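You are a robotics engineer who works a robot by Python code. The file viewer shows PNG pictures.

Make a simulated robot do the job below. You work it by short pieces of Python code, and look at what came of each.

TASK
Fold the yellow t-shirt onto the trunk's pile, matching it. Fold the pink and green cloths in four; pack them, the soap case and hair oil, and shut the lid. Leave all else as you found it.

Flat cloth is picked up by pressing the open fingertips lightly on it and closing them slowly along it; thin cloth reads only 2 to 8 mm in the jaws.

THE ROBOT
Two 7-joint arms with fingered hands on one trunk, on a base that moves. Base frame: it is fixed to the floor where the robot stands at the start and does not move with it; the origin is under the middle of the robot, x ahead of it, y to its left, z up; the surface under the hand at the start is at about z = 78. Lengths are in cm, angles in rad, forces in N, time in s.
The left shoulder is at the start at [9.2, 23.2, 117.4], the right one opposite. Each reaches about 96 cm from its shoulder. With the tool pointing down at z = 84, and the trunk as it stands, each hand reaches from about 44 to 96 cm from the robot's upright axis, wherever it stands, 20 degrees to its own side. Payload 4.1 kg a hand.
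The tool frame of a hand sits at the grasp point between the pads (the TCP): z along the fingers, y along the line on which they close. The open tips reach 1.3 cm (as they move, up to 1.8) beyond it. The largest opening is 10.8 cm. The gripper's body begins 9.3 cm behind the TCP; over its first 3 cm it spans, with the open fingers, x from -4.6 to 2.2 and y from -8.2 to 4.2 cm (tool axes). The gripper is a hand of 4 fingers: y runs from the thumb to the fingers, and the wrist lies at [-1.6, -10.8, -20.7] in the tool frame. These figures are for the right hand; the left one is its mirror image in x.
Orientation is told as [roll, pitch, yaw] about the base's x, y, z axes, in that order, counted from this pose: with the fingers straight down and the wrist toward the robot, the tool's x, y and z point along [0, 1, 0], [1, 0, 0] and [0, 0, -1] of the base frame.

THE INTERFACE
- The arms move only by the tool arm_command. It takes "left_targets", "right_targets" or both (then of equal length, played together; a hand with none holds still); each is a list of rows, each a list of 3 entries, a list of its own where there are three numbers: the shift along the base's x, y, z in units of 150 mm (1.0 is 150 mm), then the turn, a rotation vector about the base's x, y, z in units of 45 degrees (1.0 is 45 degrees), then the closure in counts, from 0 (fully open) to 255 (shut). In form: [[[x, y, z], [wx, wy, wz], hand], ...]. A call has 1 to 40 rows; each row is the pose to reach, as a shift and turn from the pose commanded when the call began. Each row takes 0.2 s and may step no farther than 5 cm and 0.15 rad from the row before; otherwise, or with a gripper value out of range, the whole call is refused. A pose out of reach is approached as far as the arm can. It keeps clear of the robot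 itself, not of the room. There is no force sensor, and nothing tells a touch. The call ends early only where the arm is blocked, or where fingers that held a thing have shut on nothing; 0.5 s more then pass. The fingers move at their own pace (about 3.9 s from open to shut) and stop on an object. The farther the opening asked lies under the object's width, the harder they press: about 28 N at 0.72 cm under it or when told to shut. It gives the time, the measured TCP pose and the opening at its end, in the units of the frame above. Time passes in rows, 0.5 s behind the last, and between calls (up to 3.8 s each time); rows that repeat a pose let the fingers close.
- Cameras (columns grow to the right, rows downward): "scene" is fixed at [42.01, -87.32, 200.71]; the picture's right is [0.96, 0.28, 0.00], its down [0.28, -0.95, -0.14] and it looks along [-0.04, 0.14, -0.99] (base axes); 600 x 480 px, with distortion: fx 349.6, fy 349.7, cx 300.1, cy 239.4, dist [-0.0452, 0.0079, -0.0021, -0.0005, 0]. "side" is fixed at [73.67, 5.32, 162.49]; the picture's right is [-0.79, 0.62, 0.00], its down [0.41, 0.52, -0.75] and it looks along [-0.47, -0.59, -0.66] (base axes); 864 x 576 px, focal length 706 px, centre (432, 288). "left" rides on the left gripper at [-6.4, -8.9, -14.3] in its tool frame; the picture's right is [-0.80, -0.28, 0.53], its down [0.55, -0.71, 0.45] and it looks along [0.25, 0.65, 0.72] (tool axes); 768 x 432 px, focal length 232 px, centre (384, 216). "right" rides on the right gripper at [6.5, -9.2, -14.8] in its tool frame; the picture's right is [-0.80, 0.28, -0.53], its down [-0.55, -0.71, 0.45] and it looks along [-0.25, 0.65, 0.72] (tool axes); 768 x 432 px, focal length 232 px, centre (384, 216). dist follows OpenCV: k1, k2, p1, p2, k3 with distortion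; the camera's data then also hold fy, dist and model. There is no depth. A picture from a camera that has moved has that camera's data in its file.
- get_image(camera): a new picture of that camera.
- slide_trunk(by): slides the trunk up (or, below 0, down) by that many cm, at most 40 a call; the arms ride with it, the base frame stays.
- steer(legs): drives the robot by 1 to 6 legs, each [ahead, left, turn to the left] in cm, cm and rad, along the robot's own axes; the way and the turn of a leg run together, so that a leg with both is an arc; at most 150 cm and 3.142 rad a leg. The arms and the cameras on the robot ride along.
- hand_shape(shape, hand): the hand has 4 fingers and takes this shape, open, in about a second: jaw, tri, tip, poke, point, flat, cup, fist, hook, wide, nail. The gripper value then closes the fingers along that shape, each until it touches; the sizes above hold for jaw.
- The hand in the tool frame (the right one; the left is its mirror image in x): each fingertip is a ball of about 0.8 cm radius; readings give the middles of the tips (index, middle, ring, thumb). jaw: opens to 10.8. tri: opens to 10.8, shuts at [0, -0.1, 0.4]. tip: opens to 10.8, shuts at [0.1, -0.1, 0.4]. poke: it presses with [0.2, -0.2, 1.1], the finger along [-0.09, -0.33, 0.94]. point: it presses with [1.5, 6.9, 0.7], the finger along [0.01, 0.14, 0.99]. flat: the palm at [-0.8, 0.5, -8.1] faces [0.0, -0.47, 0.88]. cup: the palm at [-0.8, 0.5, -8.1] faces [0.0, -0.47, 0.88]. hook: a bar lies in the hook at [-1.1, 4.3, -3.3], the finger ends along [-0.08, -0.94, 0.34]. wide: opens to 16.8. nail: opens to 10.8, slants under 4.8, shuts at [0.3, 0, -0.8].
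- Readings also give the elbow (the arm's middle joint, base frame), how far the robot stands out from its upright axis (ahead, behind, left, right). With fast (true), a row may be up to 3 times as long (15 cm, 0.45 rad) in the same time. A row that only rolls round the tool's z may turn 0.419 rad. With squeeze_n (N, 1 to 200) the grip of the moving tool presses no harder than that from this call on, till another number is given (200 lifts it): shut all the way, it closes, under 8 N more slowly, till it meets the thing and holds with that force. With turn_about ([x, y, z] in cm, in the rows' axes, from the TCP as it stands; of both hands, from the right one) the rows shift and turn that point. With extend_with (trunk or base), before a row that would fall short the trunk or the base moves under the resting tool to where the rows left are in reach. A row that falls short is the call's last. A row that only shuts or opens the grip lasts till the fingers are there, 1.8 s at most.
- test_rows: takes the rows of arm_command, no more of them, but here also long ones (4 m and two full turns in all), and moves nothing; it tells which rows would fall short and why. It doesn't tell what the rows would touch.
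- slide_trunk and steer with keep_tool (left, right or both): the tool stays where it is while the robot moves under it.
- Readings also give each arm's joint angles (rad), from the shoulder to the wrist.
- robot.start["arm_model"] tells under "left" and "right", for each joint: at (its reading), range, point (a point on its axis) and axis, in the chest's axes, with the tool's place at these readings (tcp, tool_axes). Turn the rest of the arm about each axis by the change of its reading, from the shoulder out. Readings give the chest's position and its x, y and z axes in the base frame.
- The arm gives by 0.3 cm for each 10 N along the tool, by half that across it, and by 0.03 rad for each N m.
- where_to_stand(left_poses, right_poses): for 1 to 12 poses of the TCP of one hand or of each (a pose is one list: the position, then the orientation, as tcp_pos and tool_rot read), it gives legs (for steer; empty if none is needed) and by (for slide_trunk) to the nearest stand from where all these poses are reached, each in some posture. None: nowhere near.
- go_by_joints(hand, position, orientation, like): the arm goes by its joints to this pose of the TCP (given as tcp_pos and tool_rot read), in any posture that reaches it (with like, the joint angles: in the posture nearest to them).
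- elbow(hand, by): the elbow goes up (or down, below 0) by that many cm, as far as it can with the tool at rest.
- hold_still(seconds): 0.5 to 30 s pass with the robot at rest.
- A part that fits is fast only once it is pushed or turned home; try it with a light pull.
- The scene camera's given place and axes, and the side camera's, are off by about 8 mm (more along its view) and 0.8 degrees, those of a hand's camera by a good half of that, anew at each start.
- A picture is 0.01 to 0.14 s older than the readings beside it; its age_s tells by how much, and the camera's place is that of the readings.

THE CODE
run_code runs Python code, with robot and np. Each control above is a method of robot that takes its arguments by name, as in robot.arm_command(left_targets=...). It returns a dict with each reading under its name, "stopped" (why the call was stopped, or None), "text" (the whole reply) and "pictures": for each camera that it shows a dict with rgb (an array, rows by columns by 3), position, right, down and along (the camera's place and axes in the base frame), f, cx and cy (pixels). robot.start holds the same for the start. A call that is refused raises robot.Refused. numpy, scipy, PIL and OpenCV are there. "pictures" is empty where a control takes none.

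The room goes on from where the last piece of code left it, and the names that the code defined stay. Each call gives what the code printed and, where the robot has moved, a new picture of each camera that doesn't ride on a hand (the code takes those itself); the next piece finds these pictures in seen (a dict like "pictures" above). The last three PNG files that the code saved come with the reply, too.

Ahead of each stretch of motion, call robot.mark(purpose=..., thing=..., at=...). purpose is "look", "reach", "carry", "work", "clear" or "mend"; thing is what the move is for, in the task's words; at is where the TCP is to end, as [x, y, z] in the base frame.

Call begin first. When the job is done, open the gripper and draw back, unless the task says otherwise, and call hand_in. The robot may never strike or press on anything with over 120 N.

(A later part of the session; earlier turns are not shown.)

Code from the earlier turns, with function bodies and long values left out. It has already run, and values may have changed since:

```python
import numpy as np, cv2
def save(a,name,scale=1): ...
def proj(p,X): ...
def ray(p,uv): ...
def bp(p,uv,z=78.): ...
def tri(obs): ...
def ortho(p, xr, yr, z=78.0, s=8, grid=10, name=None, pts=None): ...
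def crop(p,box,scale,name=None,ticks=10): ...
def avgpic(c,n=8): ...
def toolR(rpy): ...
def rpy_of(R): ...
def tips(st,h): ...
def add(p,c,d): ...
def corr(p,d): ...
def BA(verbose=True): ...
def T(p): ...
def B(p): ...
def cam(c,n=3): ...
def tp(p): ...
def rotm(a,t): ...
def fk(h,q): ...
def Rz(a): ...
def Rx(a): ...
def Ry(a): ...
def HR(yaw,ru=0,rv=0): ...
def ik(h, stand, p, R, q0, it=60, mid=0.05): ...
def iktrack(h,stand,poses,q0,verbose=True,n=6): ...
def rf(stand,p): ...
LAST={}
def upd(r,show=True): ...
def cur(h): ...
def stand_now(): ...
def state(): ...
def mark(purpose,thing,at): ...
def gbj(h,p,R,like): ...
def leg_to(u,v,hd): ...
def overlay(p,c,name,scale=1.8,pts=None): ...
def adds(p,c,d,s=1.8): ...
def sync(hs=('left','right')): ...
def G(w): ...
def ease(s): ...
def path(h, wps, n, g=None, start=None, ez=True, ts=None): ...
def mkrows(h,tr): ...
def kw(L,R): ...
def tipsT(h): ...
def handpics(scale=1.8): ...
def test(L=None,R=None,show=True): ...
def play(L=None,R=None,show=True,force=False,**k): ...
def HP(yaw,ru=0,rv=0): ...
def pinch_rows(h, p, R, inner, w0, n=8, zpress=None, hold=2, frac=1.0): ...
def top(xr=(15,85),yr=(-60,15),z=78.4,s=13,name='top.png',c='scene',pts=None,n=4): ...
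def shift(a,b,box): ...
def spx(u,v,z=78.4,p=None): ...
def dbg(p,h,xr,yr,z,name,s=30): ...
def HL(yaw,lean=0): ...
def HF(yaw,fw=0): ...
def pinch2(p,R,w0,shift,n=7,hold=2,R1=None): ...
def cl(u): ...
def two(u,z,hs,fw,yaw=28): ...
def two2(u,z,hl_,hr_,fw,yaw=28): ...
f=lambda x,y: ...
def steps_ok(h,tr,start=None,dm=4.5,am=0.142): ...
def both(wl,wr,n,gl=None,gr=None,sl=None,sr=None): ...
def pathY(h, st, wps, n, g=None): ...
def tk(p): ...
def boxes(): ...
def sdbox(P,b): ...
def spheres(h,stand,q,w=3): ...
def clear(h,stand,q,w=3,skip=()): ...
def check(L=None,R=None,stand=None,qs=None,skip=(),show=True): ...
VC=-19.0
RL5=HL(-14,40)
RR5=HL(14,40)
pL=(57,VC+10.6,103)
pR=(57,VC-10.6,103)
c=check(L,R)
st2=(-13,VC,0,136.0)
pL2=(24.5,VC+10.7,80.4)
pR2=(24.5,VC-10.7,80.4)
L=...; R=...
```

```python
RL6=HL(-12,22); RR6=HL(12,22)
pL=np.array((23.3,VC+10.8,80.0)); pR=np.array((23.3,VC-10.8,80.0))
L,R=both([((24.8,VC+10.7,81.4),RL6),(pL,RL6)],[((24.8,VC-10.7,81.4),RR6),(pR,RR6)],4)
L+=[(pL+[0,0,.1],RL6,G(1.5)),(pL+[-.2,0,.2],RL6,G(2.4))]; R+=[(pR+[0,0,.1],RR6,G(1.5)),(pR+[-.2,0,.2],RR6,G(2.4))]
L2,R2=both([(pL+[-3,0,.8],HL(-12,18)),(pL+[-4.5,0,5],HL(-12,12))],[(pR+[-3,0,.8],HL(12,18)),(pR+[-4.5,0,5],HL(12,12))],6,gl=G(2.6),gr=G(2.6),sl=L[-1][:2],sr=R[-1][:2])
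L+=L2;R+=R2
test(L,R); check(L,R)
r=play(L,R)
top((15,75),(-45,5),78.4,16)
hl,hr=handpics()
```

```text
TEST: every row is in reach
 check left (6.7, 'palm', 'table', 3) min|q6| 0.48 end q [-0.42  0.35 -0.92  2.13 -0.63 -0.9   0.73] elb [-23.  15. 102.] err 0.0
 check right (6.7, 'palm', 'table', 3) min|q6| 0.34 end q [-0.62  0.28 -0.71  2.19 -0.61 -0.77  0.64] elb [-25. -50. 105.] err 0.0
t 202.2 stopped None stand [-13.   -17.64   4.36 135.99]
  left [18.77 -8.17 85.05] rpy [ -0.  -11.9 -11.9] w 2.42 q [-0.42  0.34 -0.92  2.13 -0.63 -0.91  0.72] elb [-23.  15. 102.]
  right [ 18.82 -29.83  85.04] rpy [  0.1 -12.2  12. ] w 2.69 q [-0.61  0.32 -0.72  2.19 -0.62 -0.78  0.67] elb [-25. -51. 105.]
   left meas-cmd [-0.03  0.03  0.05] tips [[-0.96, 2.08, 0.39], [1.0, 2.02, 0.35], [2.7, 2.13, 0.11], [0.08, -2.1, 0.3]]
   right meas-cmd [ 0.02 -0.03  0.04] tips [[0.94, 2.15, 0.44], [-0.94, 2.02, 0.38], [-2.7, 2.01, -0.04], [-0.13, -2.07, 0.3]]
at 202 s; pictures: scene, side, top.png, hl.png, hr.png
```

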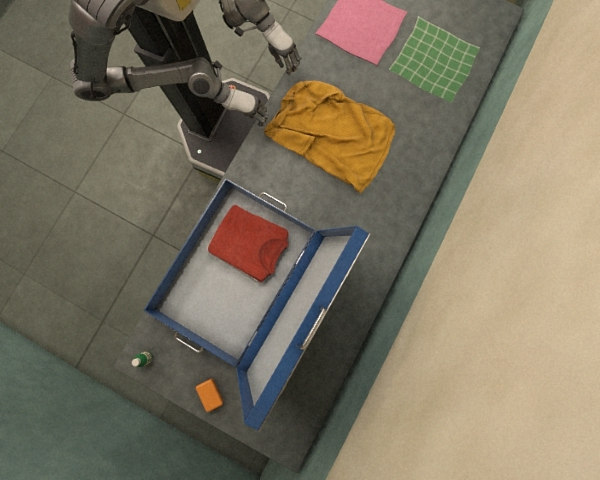

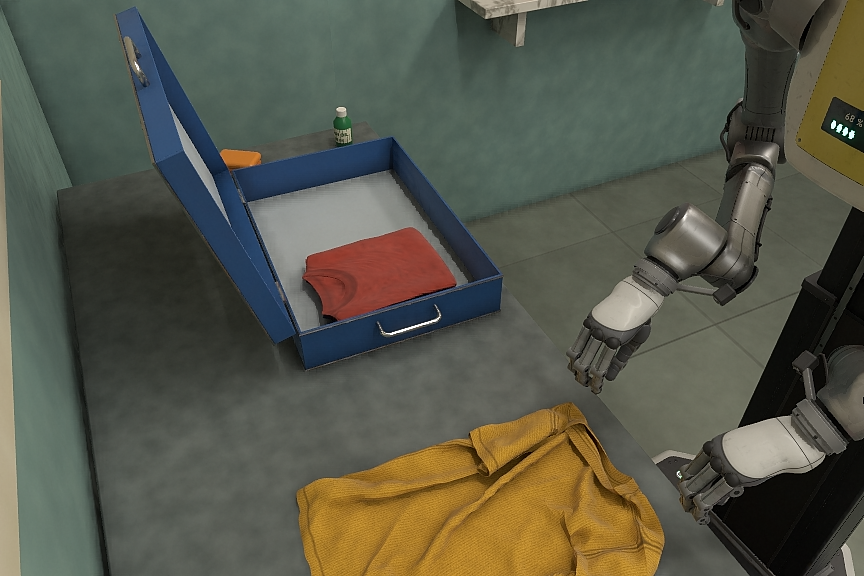

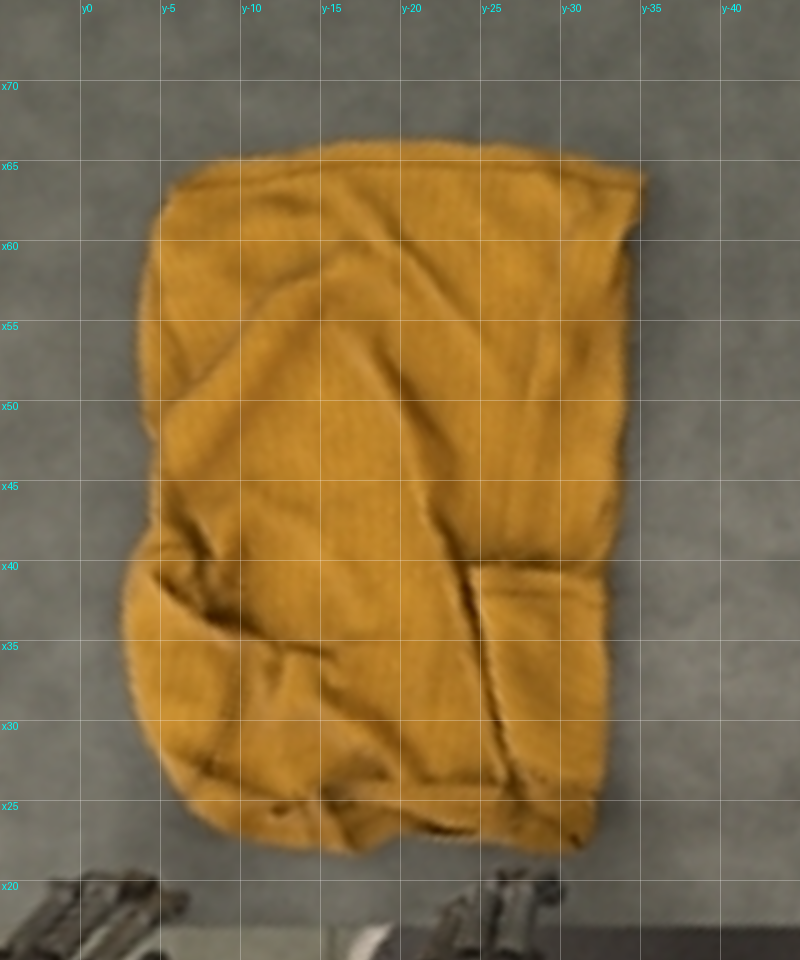

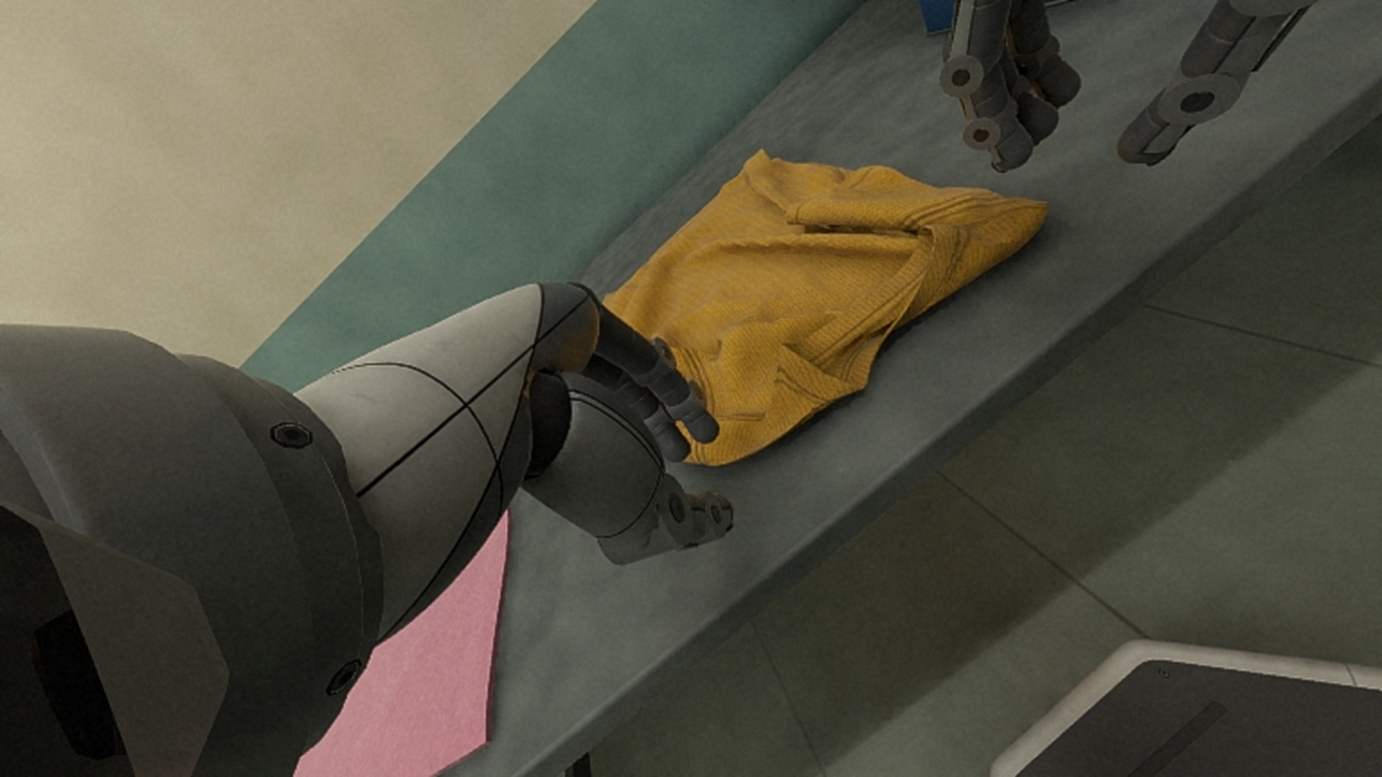

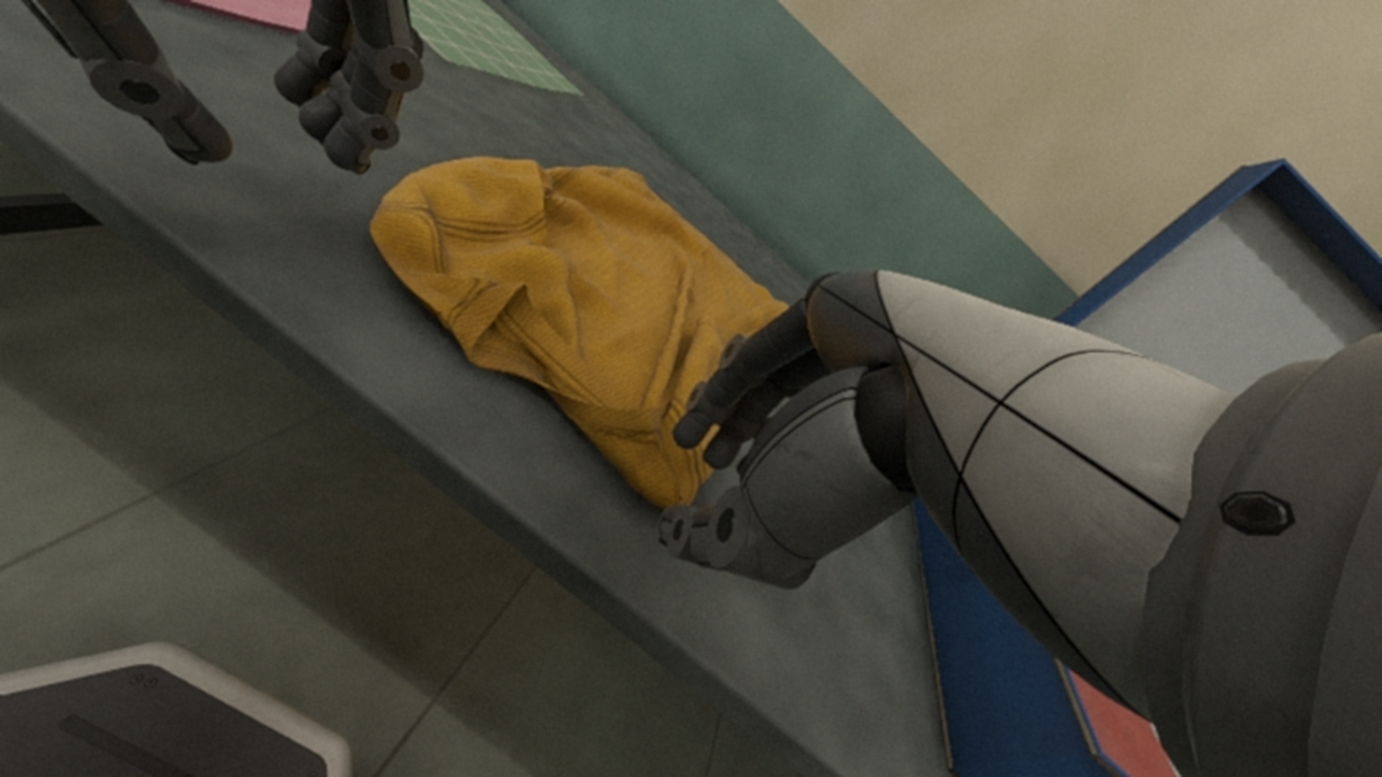

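```python
s=tp(cam('side',8)); crop(s,(450,385,690,576),5.5,'side.png',20)
crop(hl,(330,70,600,270),5,'c1.png',20)
crop(hr,(190,70,450,300),5,'c2.png',20)
```

```text
at 202 s; pictures: side.png, c1.png, c2.png
```

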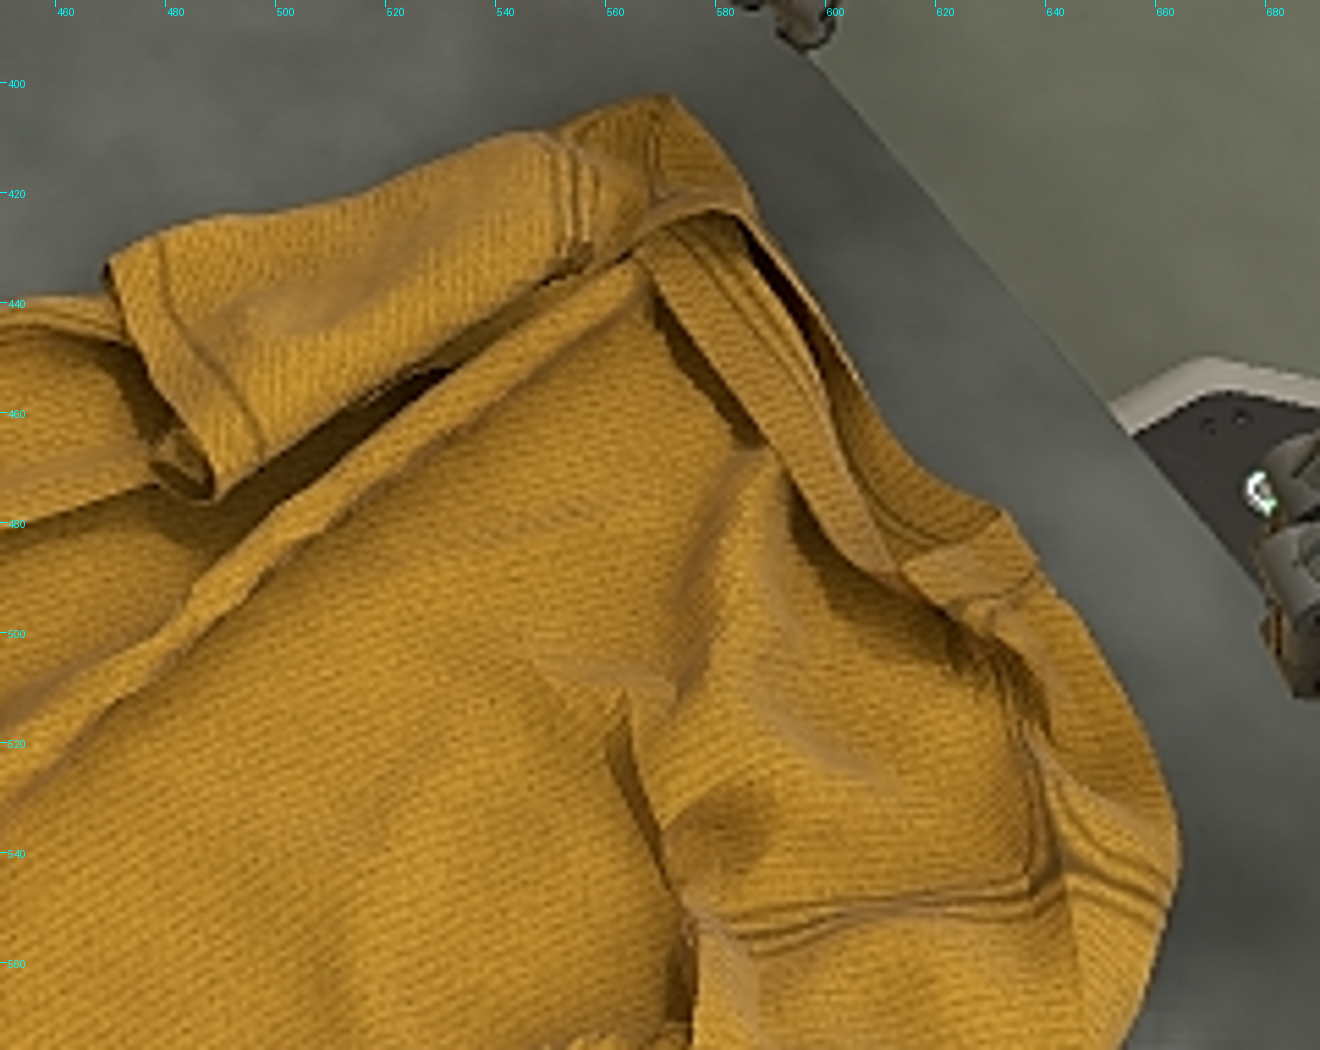

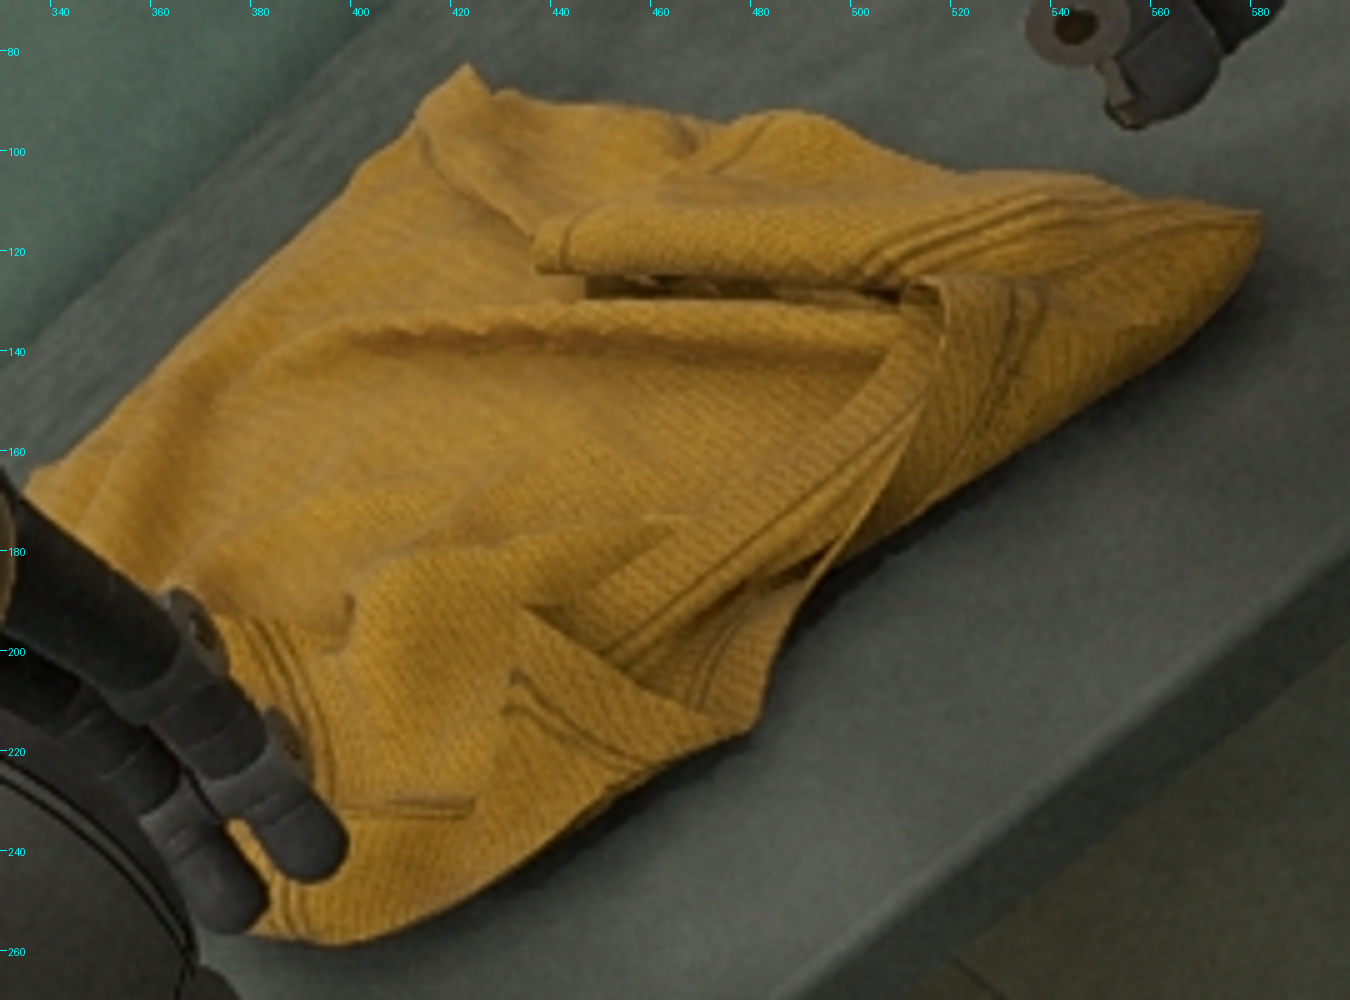

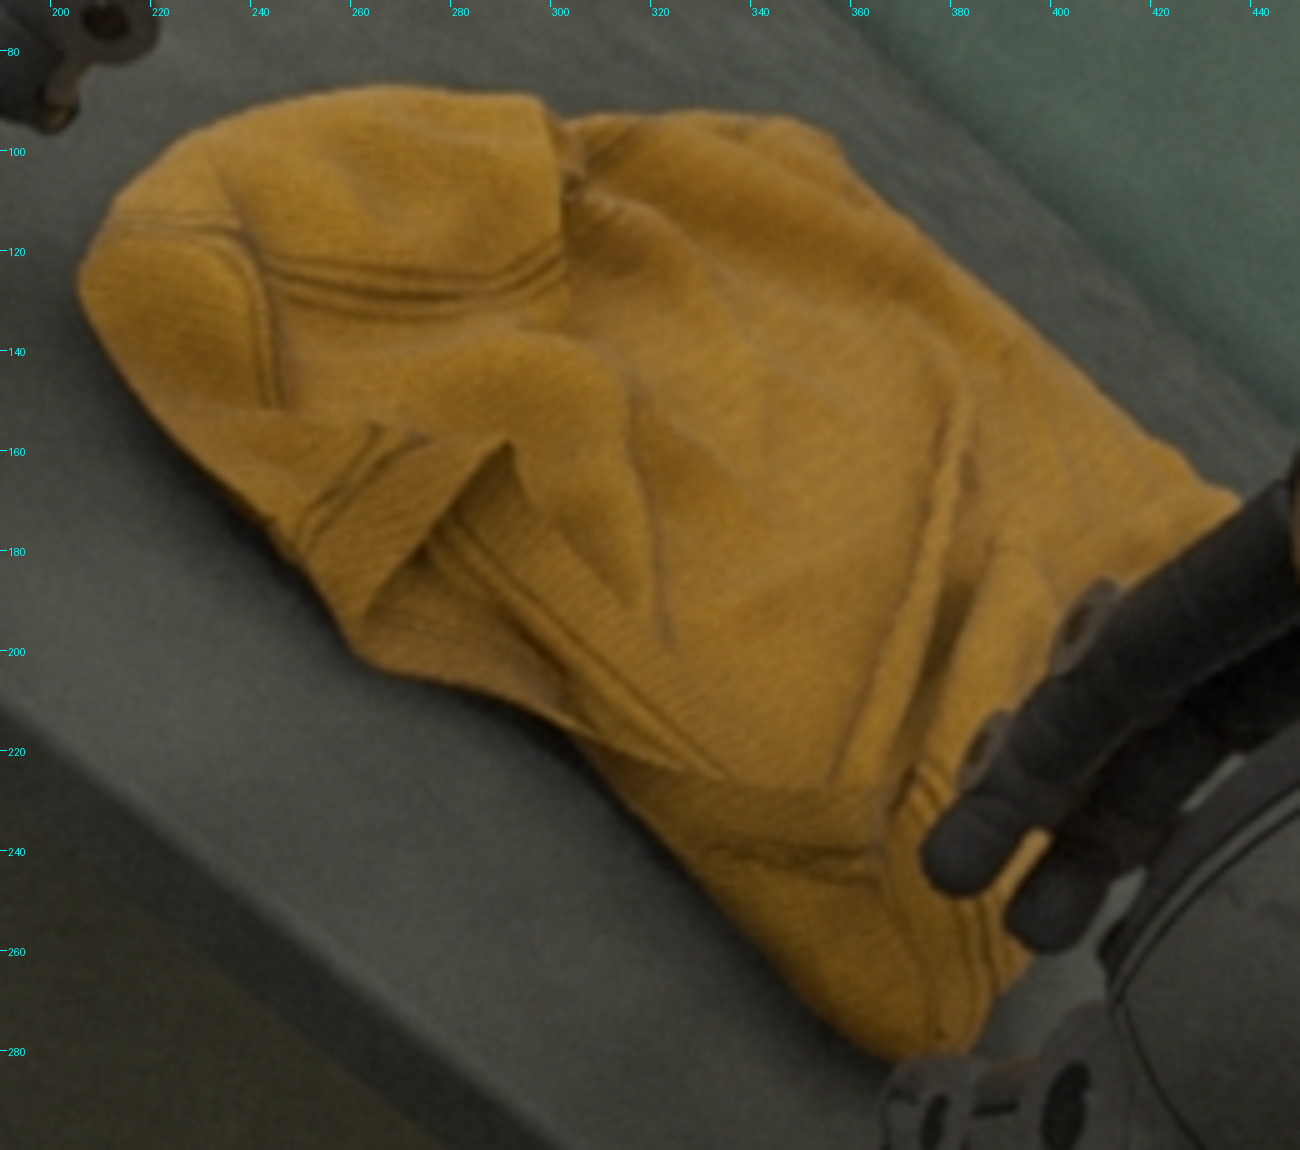

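```python
mark('mend','yellow t-shirt: take the hem corners to spread it flat',(63,-33,86))
L,R=both([((33,-5,89),HL(-14,6)),((50,0.5,87.5),HL(-14,0))],[((33,-29,89),HL(14,6)),((52,-28.5,87.5),HL(14,0))],10)
test(L,R); check(L,R); r=play(L,R)
upd(robot.steer(legs=[leg_to(-0.5,-18.5,0)])); sync()
hl,hr=handpics()
top((45,75),(-45,5),78.4,16)
```

```text
TEST: every row is in reach
 check left (13.0, 'palm', 'table', 0) min|q6| 0.95 end q [ 0.39  0.38 -0.63  1.66  0.26 -1.15  0.47] elb [  9.  19. 104.] err 0.0
 check right (12.0, 'elbow', 'front', 9) min|q6| 0.85 end q [ 0.33  0.28 -0.52  1.66  0.13 -1.21  0.49] elb [ 12. -48. 102.] err 0.0
t 205.5 stopped None stand [-13.   -17.64   4.36 136.06]
  left [50.07  0.6  87.54] rpy [ -0.   -0.1 -14. ] w 2.42 q [ 0.39  0.36 -0.62  1.68  0.25 -1.16  0.46] elb [  9.  19. 103.]
  right [ 51.97 -28.45  87.55] rpy [-0.1 -0.3 14.2] w 2.69 q [ 0.33  0.29 -0.52  1.68  0.13 -1.22  0.49] elb [ 12. -48. 102.]
   left meas-cmd [0.07 0.1  0.04] tips [[-0.96, 2.08, 0.39], [1.0, 2.02, 0.35], [2.7, 2.13, 0.11], [0.08, -2.1, 0.3]]
   right meas-cmd [-0.03  0.05  0.05] tips [[0.94, 2.15, 0.44], [-0.94, 2.02, 0.38], [-2.7, 2.01, -0.04], [-0.13, -2.07, 0.3]]
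t 207.5 stopped None stand [ -0.54 -18.57  -0.34 136.06]
  left [63.7  -5.18 87.51] rpy [  0.   -0.1 -18.5] w 2.42 q [ 0.39  0.36 -0.62  1.68  0.25 -1.16  0.46] elb [ 24.  16. 103.]
  right [ 63.41 -34.29  87.55] rpy [-0.1 -0.2  9.8] w 2.69 q [ 0.33  0.29 -0.52  1.68  0.13 -1.22  0.49] elb [ 22. -51. 102.]
at 208 s; pictures: scene, side, hl.png, hr.png, top.png
```

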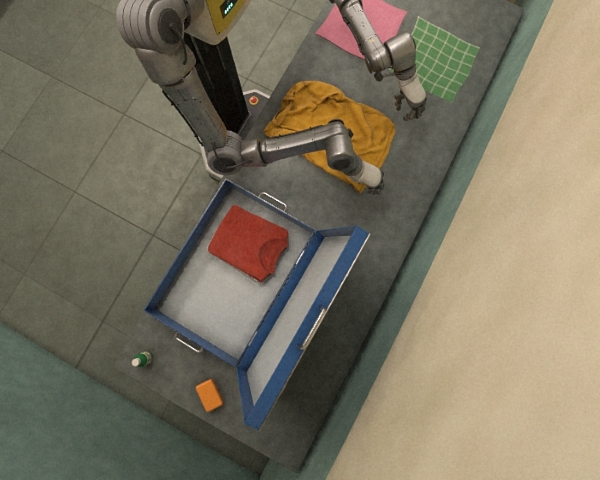

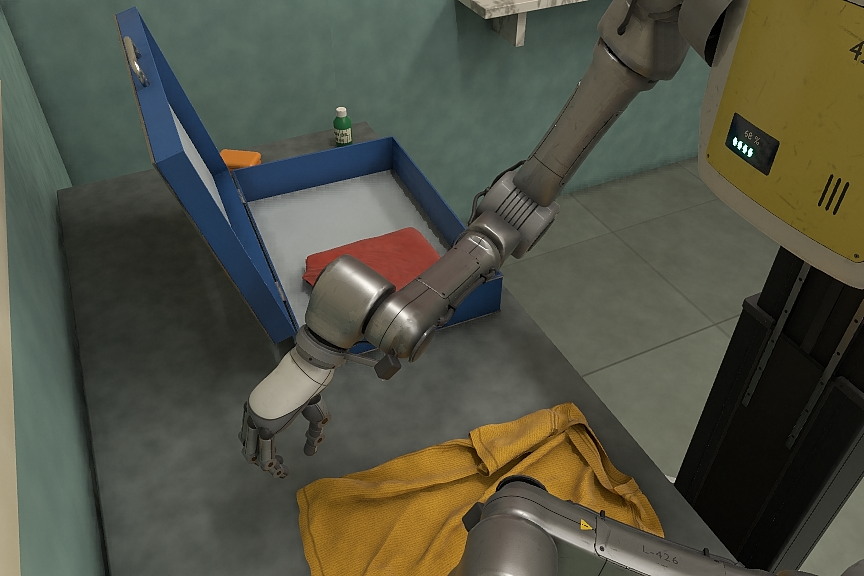

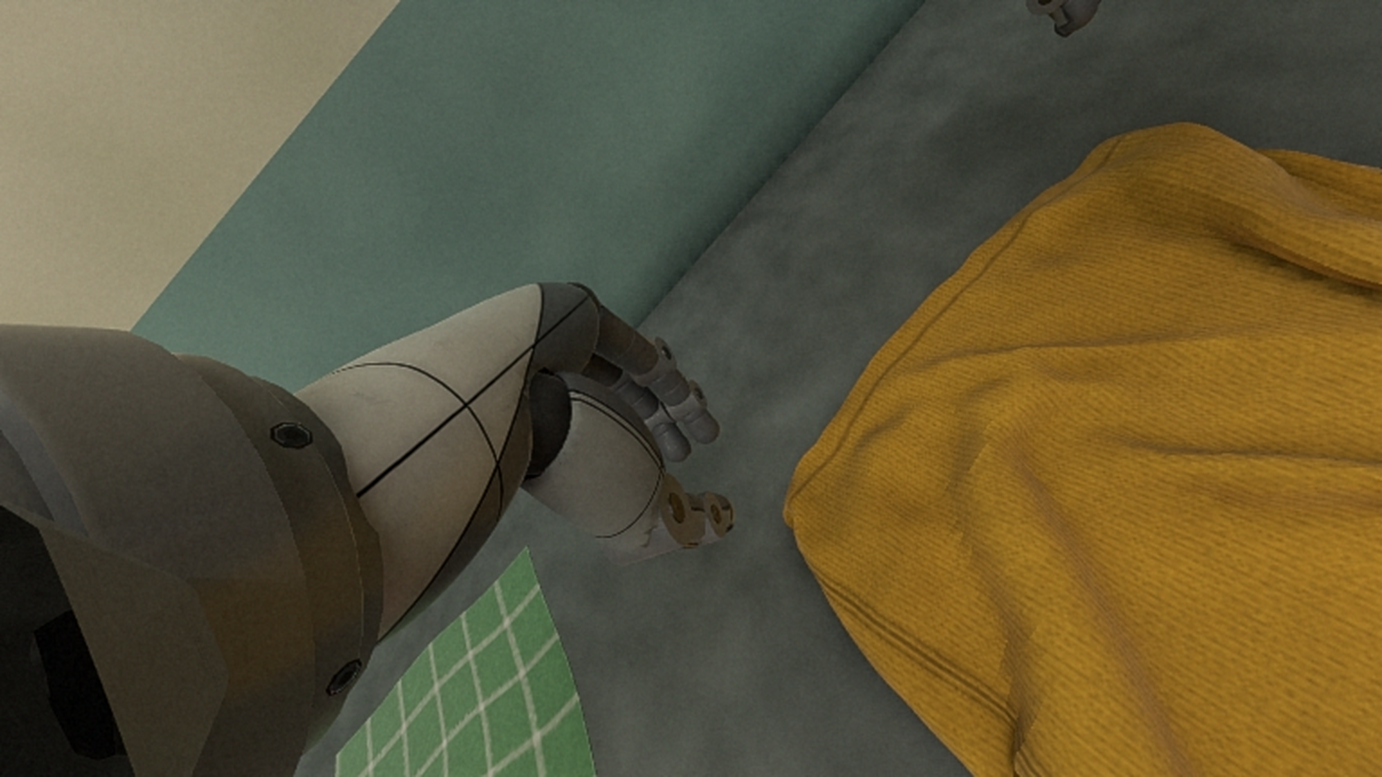

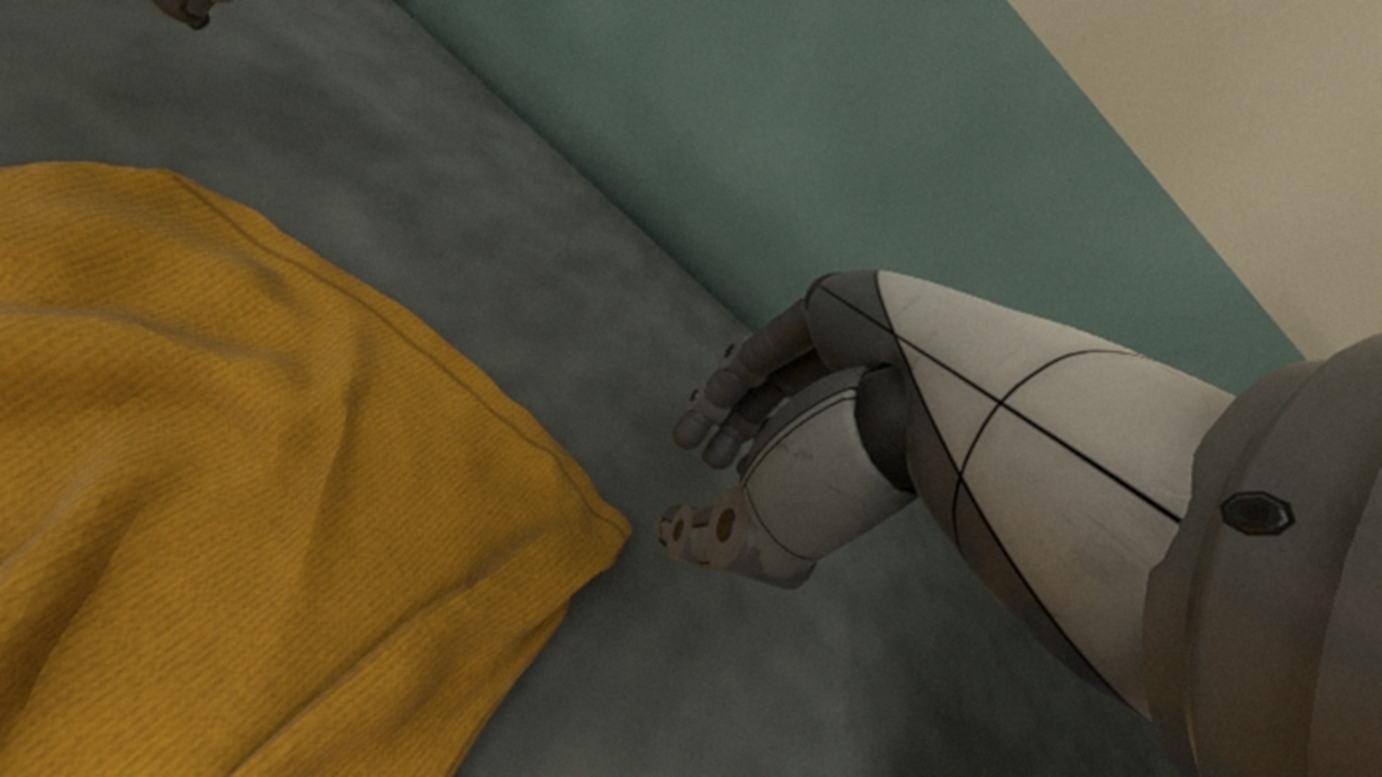

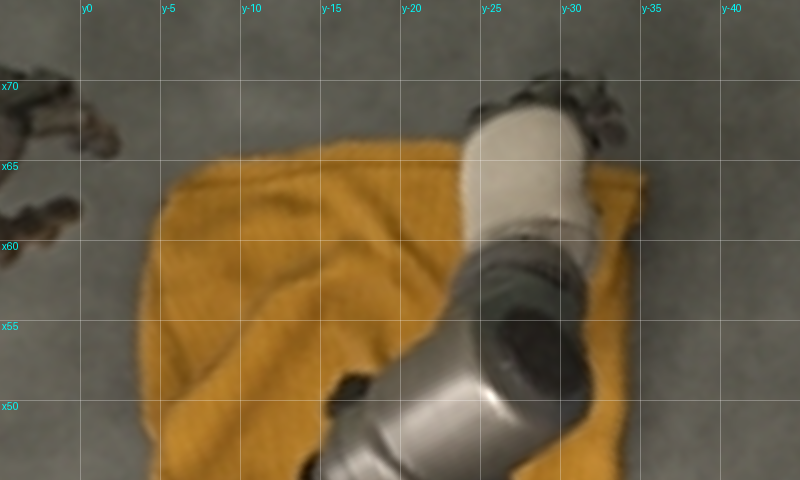

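```python
ortho(hl,(46,70),(-38,0),78.8,30,2,'dl.png')
ortho(hr,(46,70),(-38,0),78.8,30,2,'c1.png')
s=tp(cam('side',8)); crop(s,(280,420,500,576),6,'side.png',20)
print('Rc',tri([(hr,f(630,528)),(s,(297,490))]))
```

```text
Rc (array([ 64.  , -35.34,  78.87]), [0.09215494233955103, 0.09215494233953912])
at 208 s; pictures: dl.png, c1.png, side.png
```

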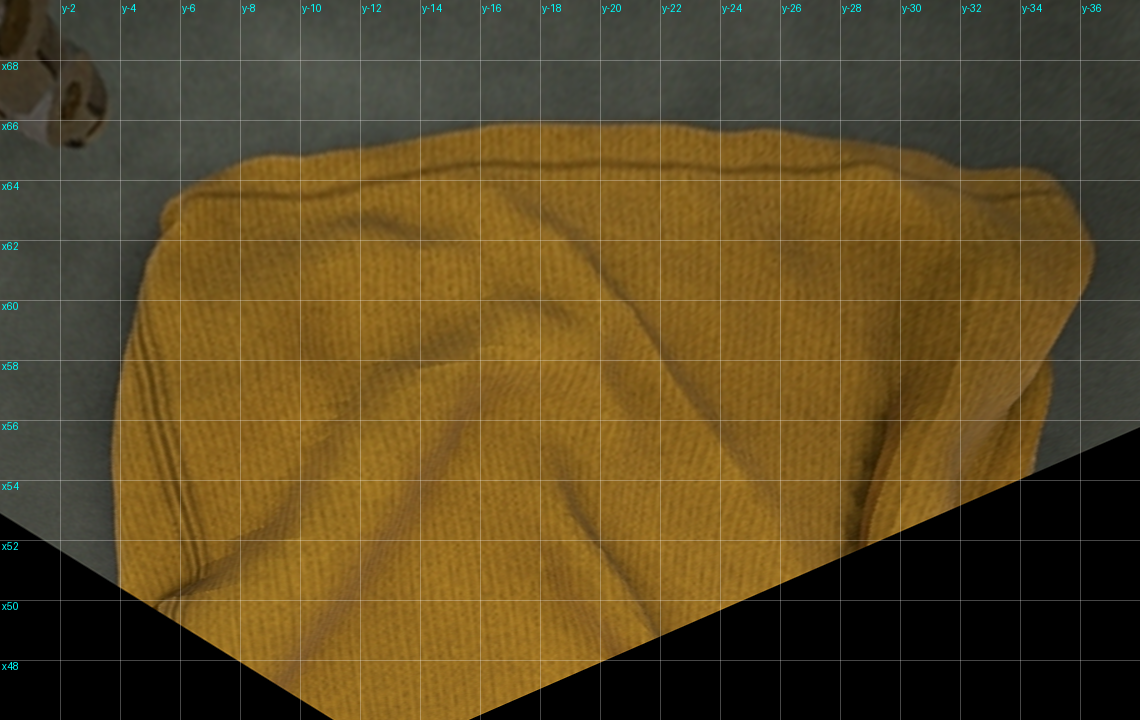

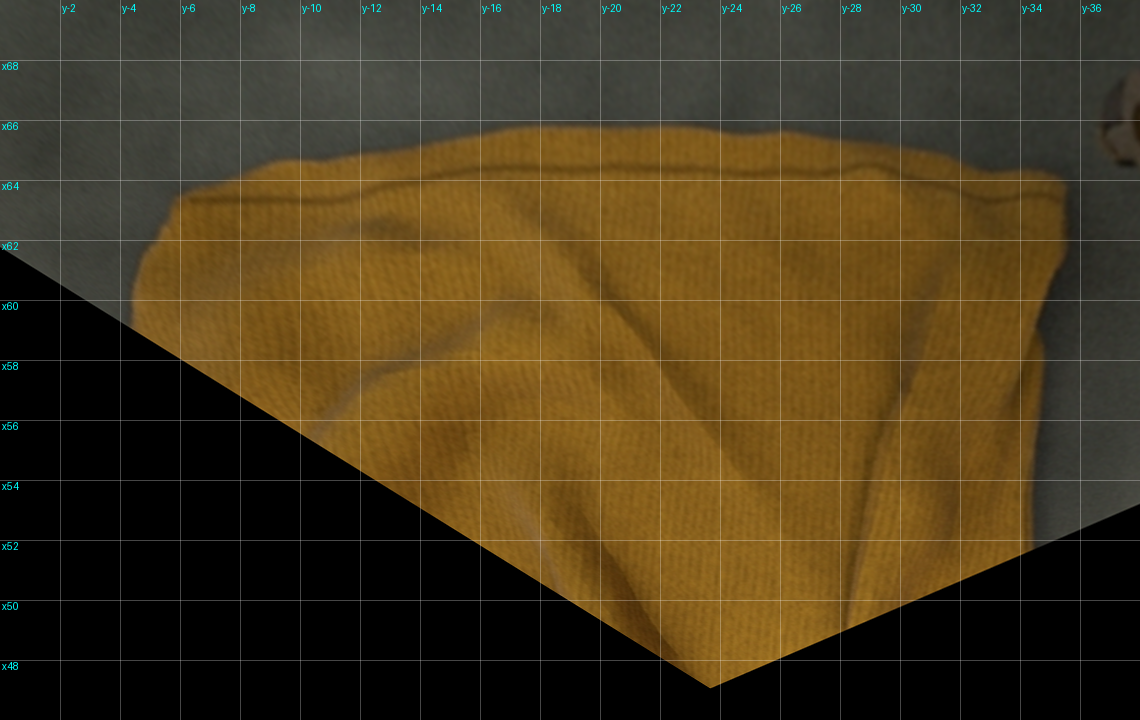

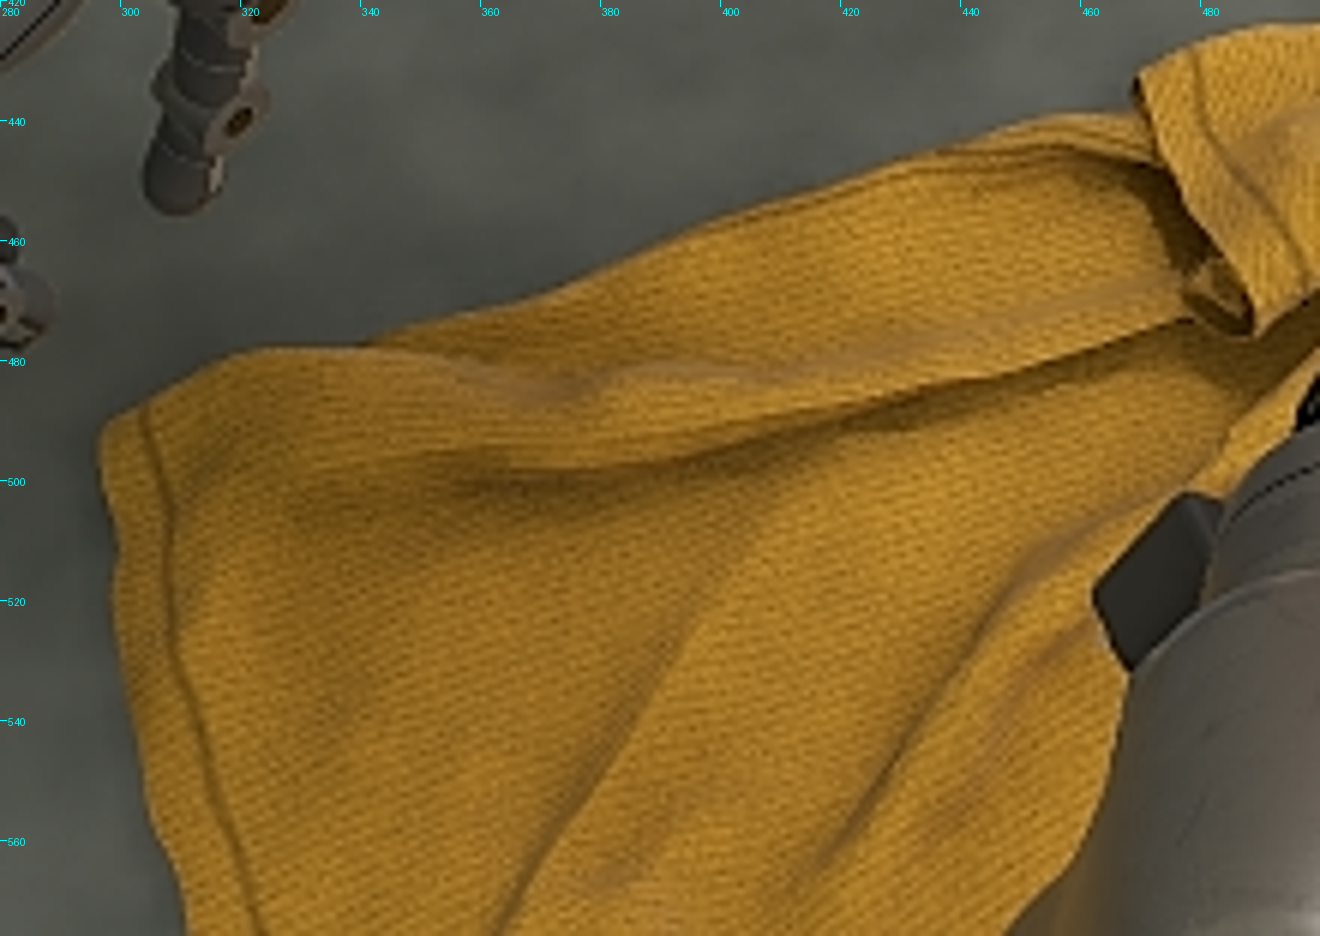

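```python
RLh=HL(-72,4); RRh=Rx(4)@HR(8)
pL=(61.7,-6.7,79.15); pR=(62.0,-33.4,79.2)
L,R=both([((61.8,-6.4,82.5),RLh),(pL,RLh)],[((62.2,-33.4,82.5),RRh),(pR,RRh)],8,gl=G(2.8),gr=G(2.8))
L+=pinch2(pL,RLh,2.8,1.2,n=8); R+=pinch2(pR,RRh,2.8,-1.0,n=8)
test(L,R); check(L,R)
r=play(L,R,squeeze_n=16)
if r['left_opening']>0.2 if 'left_opening' in r else True: pass
hl,hr=handpics()
```

```text
TEST: every row is in reach
 check left (6.9, 'palm', 'table', 12) min|q6| 0.84 end q [ 0.58  0.51 -0.84  1.35  1.25 -0.84 -0.74] elb [ 31.  19. 109.] err 0.0
 check right (6.9, 'palm', 'table', 12) min|q6| 0.97 end q [ 0.24  0.24 -0.55  1.51  0.08 -0.97  0.54] elb [ 19. -50. 100.] err 0.0
t 213.2 stopped None stand [ -0.55 -18.57  -0.34 136.06]
  left [62.12 -7.75 79.31] rpy [  0.  -4. -72.] w 0.78 q [ 0.58  0.51 -0.83  1.37  1.23 -0.85 -0.73] elb [ 30.  20. 109.]
  right [ 61.05 -33.5   79.3 ] rpy [ 3.9 -0.5  8.2] w 0.84 q [ 0.23  0.24 -0.52  1.53  0.08 -0.99  0.51] elb [ 18. -50. 100.]
   left meas-cmd [0.05 0.09 0.16] tips [[-0.9, 0.95, 0.43], [1.01, 0.78, 0.38], [2.67, 0.7, 0.06], [-0.23, -0.41, 0.0]]
   right meas-cmd [0.04 0.04 0.1 ] tips [[0.76, 1.07, 0.46], [-0.97, 0.95, 0.3], [-2.68, 0.66, -0.06], [0.17, -0.34, 0.02]]
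at 213 s; pictures: scene, side, hl.png, hr.png
```

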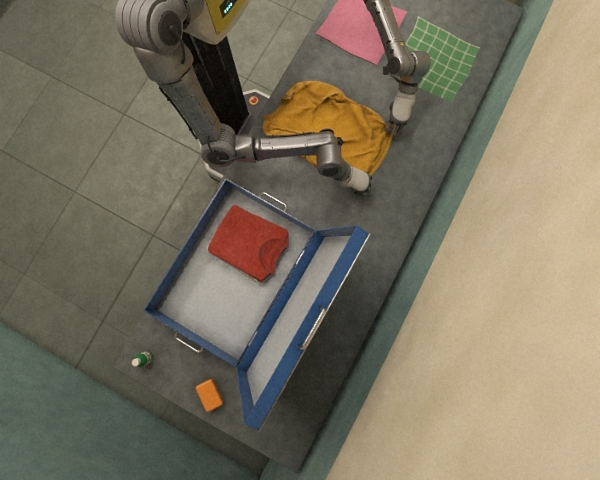

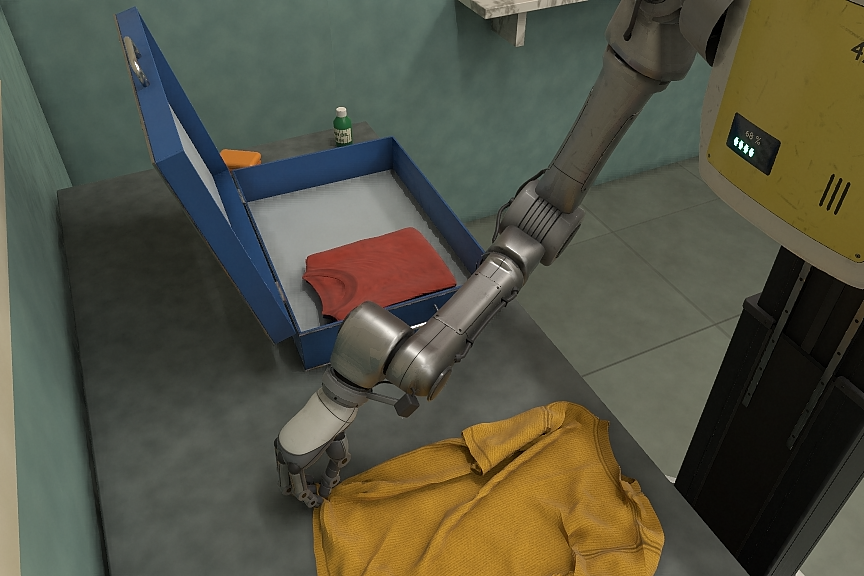

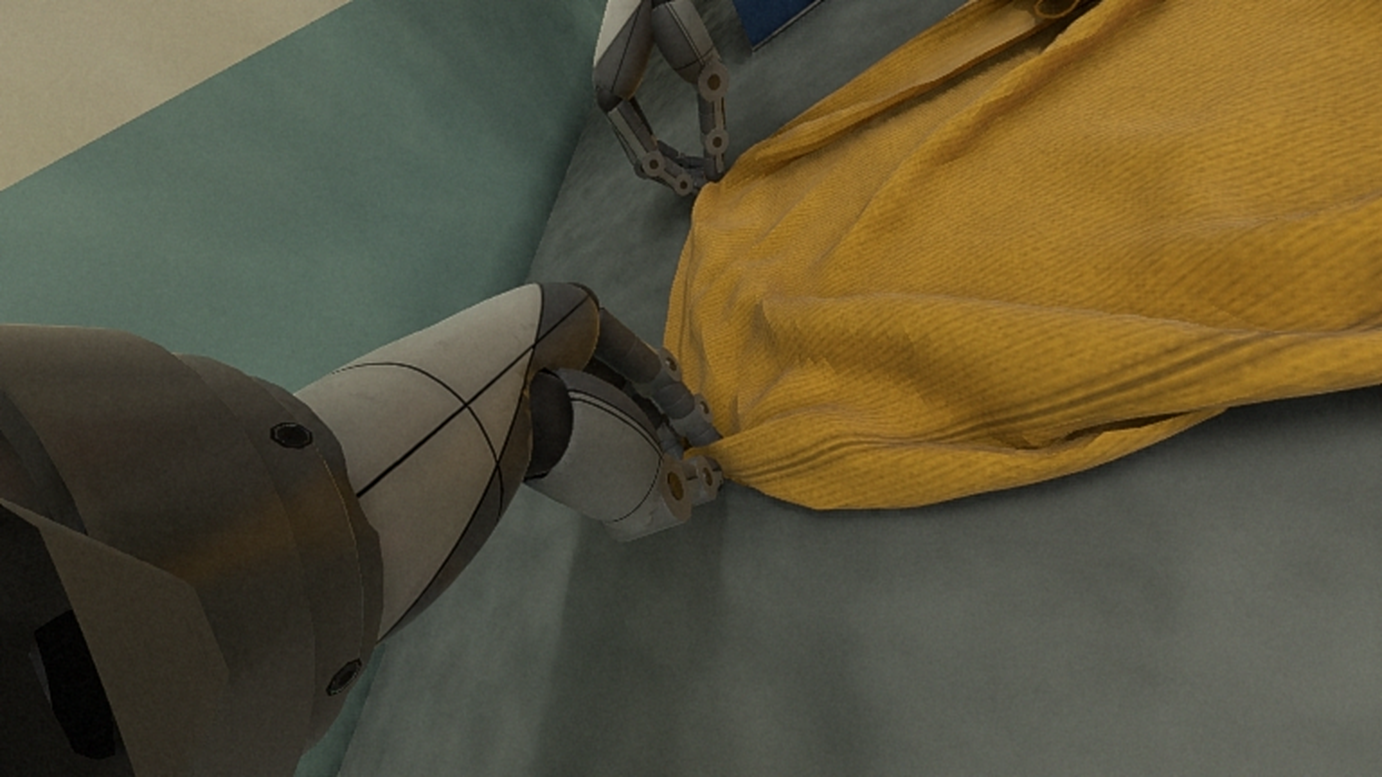

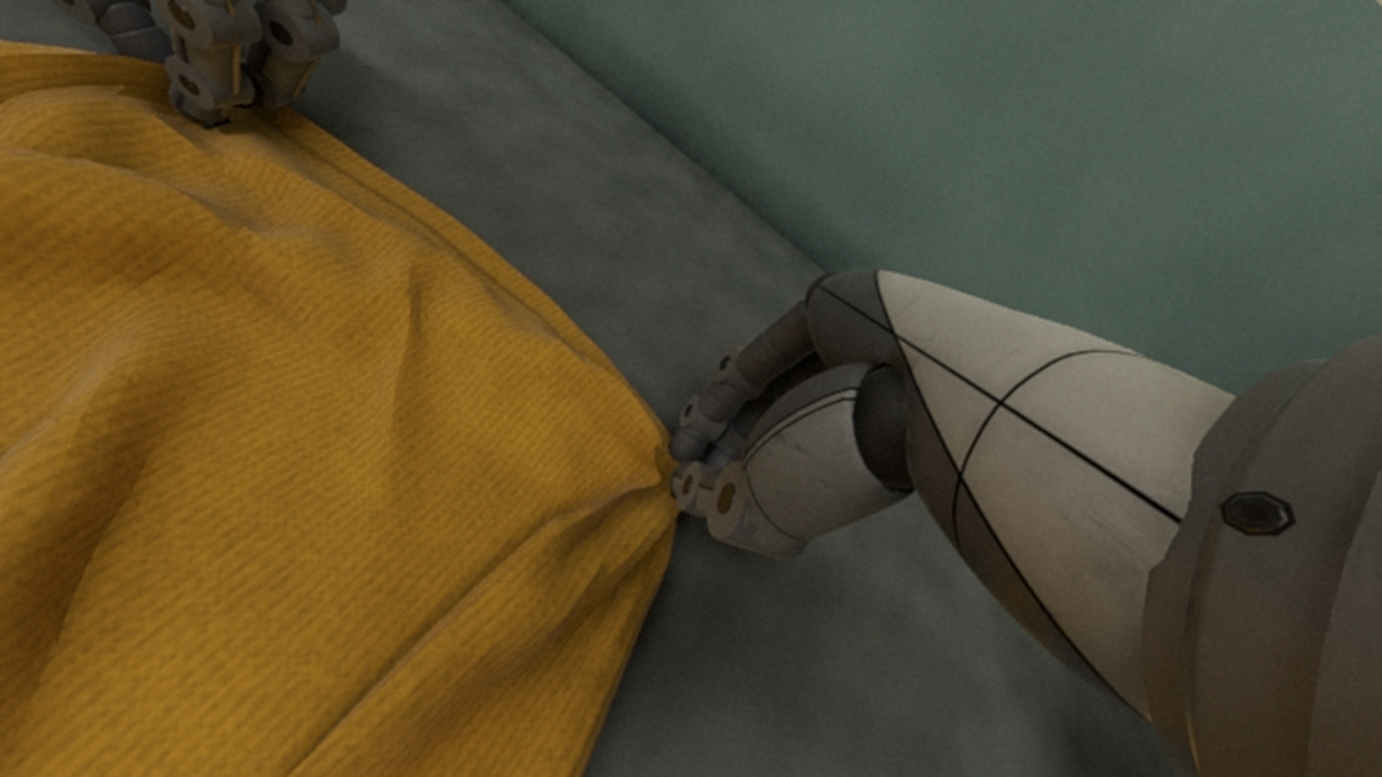

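```python
pL=(60,-4.8,94); pR=(59.5,-32.6,94)
L,R=both([((61.8,-7,83),RLh),(pL,RLh)],[((60.8,-33.3,83),RRh),(pR,RRh)],7)
test(L,R); check(L,R)
r=play(L,R)
hl,hr=handpics()
s=tp(cam('side',6)); crop(s,(240,380,520,576),4.5,'side.png',20)
```

```text
TEST: every row is in reach
 check left (8.0, 'palm', 'table', 0) min|q6| 0.86 end q [ 0.58  0.74 -0.73  1.8   1.24 -1.04 -0.45] elb [ 30.  27. 114.] err 0.0
 check right (8.0, 'palm', 'table', 0) min|q6| 1.01 end q [ 0.3   0.27 -0.49  1.91  0.14 -1.41  0.54] elb [ 21. -51. 101.] err 0.0
t 215.8 stopped None stand [ -0.55 -18.57  -0.34 136.08]
  left [60.   -4.78 94.  ] rpy [  0.   -4.  -71.9] w 0.46 q [ 0.58  0.73 -0.73  1.81  1.22 -1.04 -0.44] elb [ 29.  27. 113.]
  right [ 59.51 -32.58  93.98] rpy [ 3.9 -0.4  8.2] w 0.36 q [ 0.29  0.28 -0.49  1.93  0.14 -1.42  0.54] elb [ 21. -51. 101.]
   left meas-cmd [0.   0.02 0.  ] tips [[-0.9, 0.95, 0.43], [1.01, 0.78, 0.38], [2.63, 0.53, 0.1], [-0.16, -0.39, 0.07]]
   right meas-cmd [ 0.01  0.02 -0.02] tips [[1.03, 0.97, 0.44], [-0.85, 0.75, 0.35], [-2.69, 0.38, 0.0], [0.2, -0.32, 0.16]]
at 216 s; pictures: scene, side, hl.png, hr.png, side.png
```

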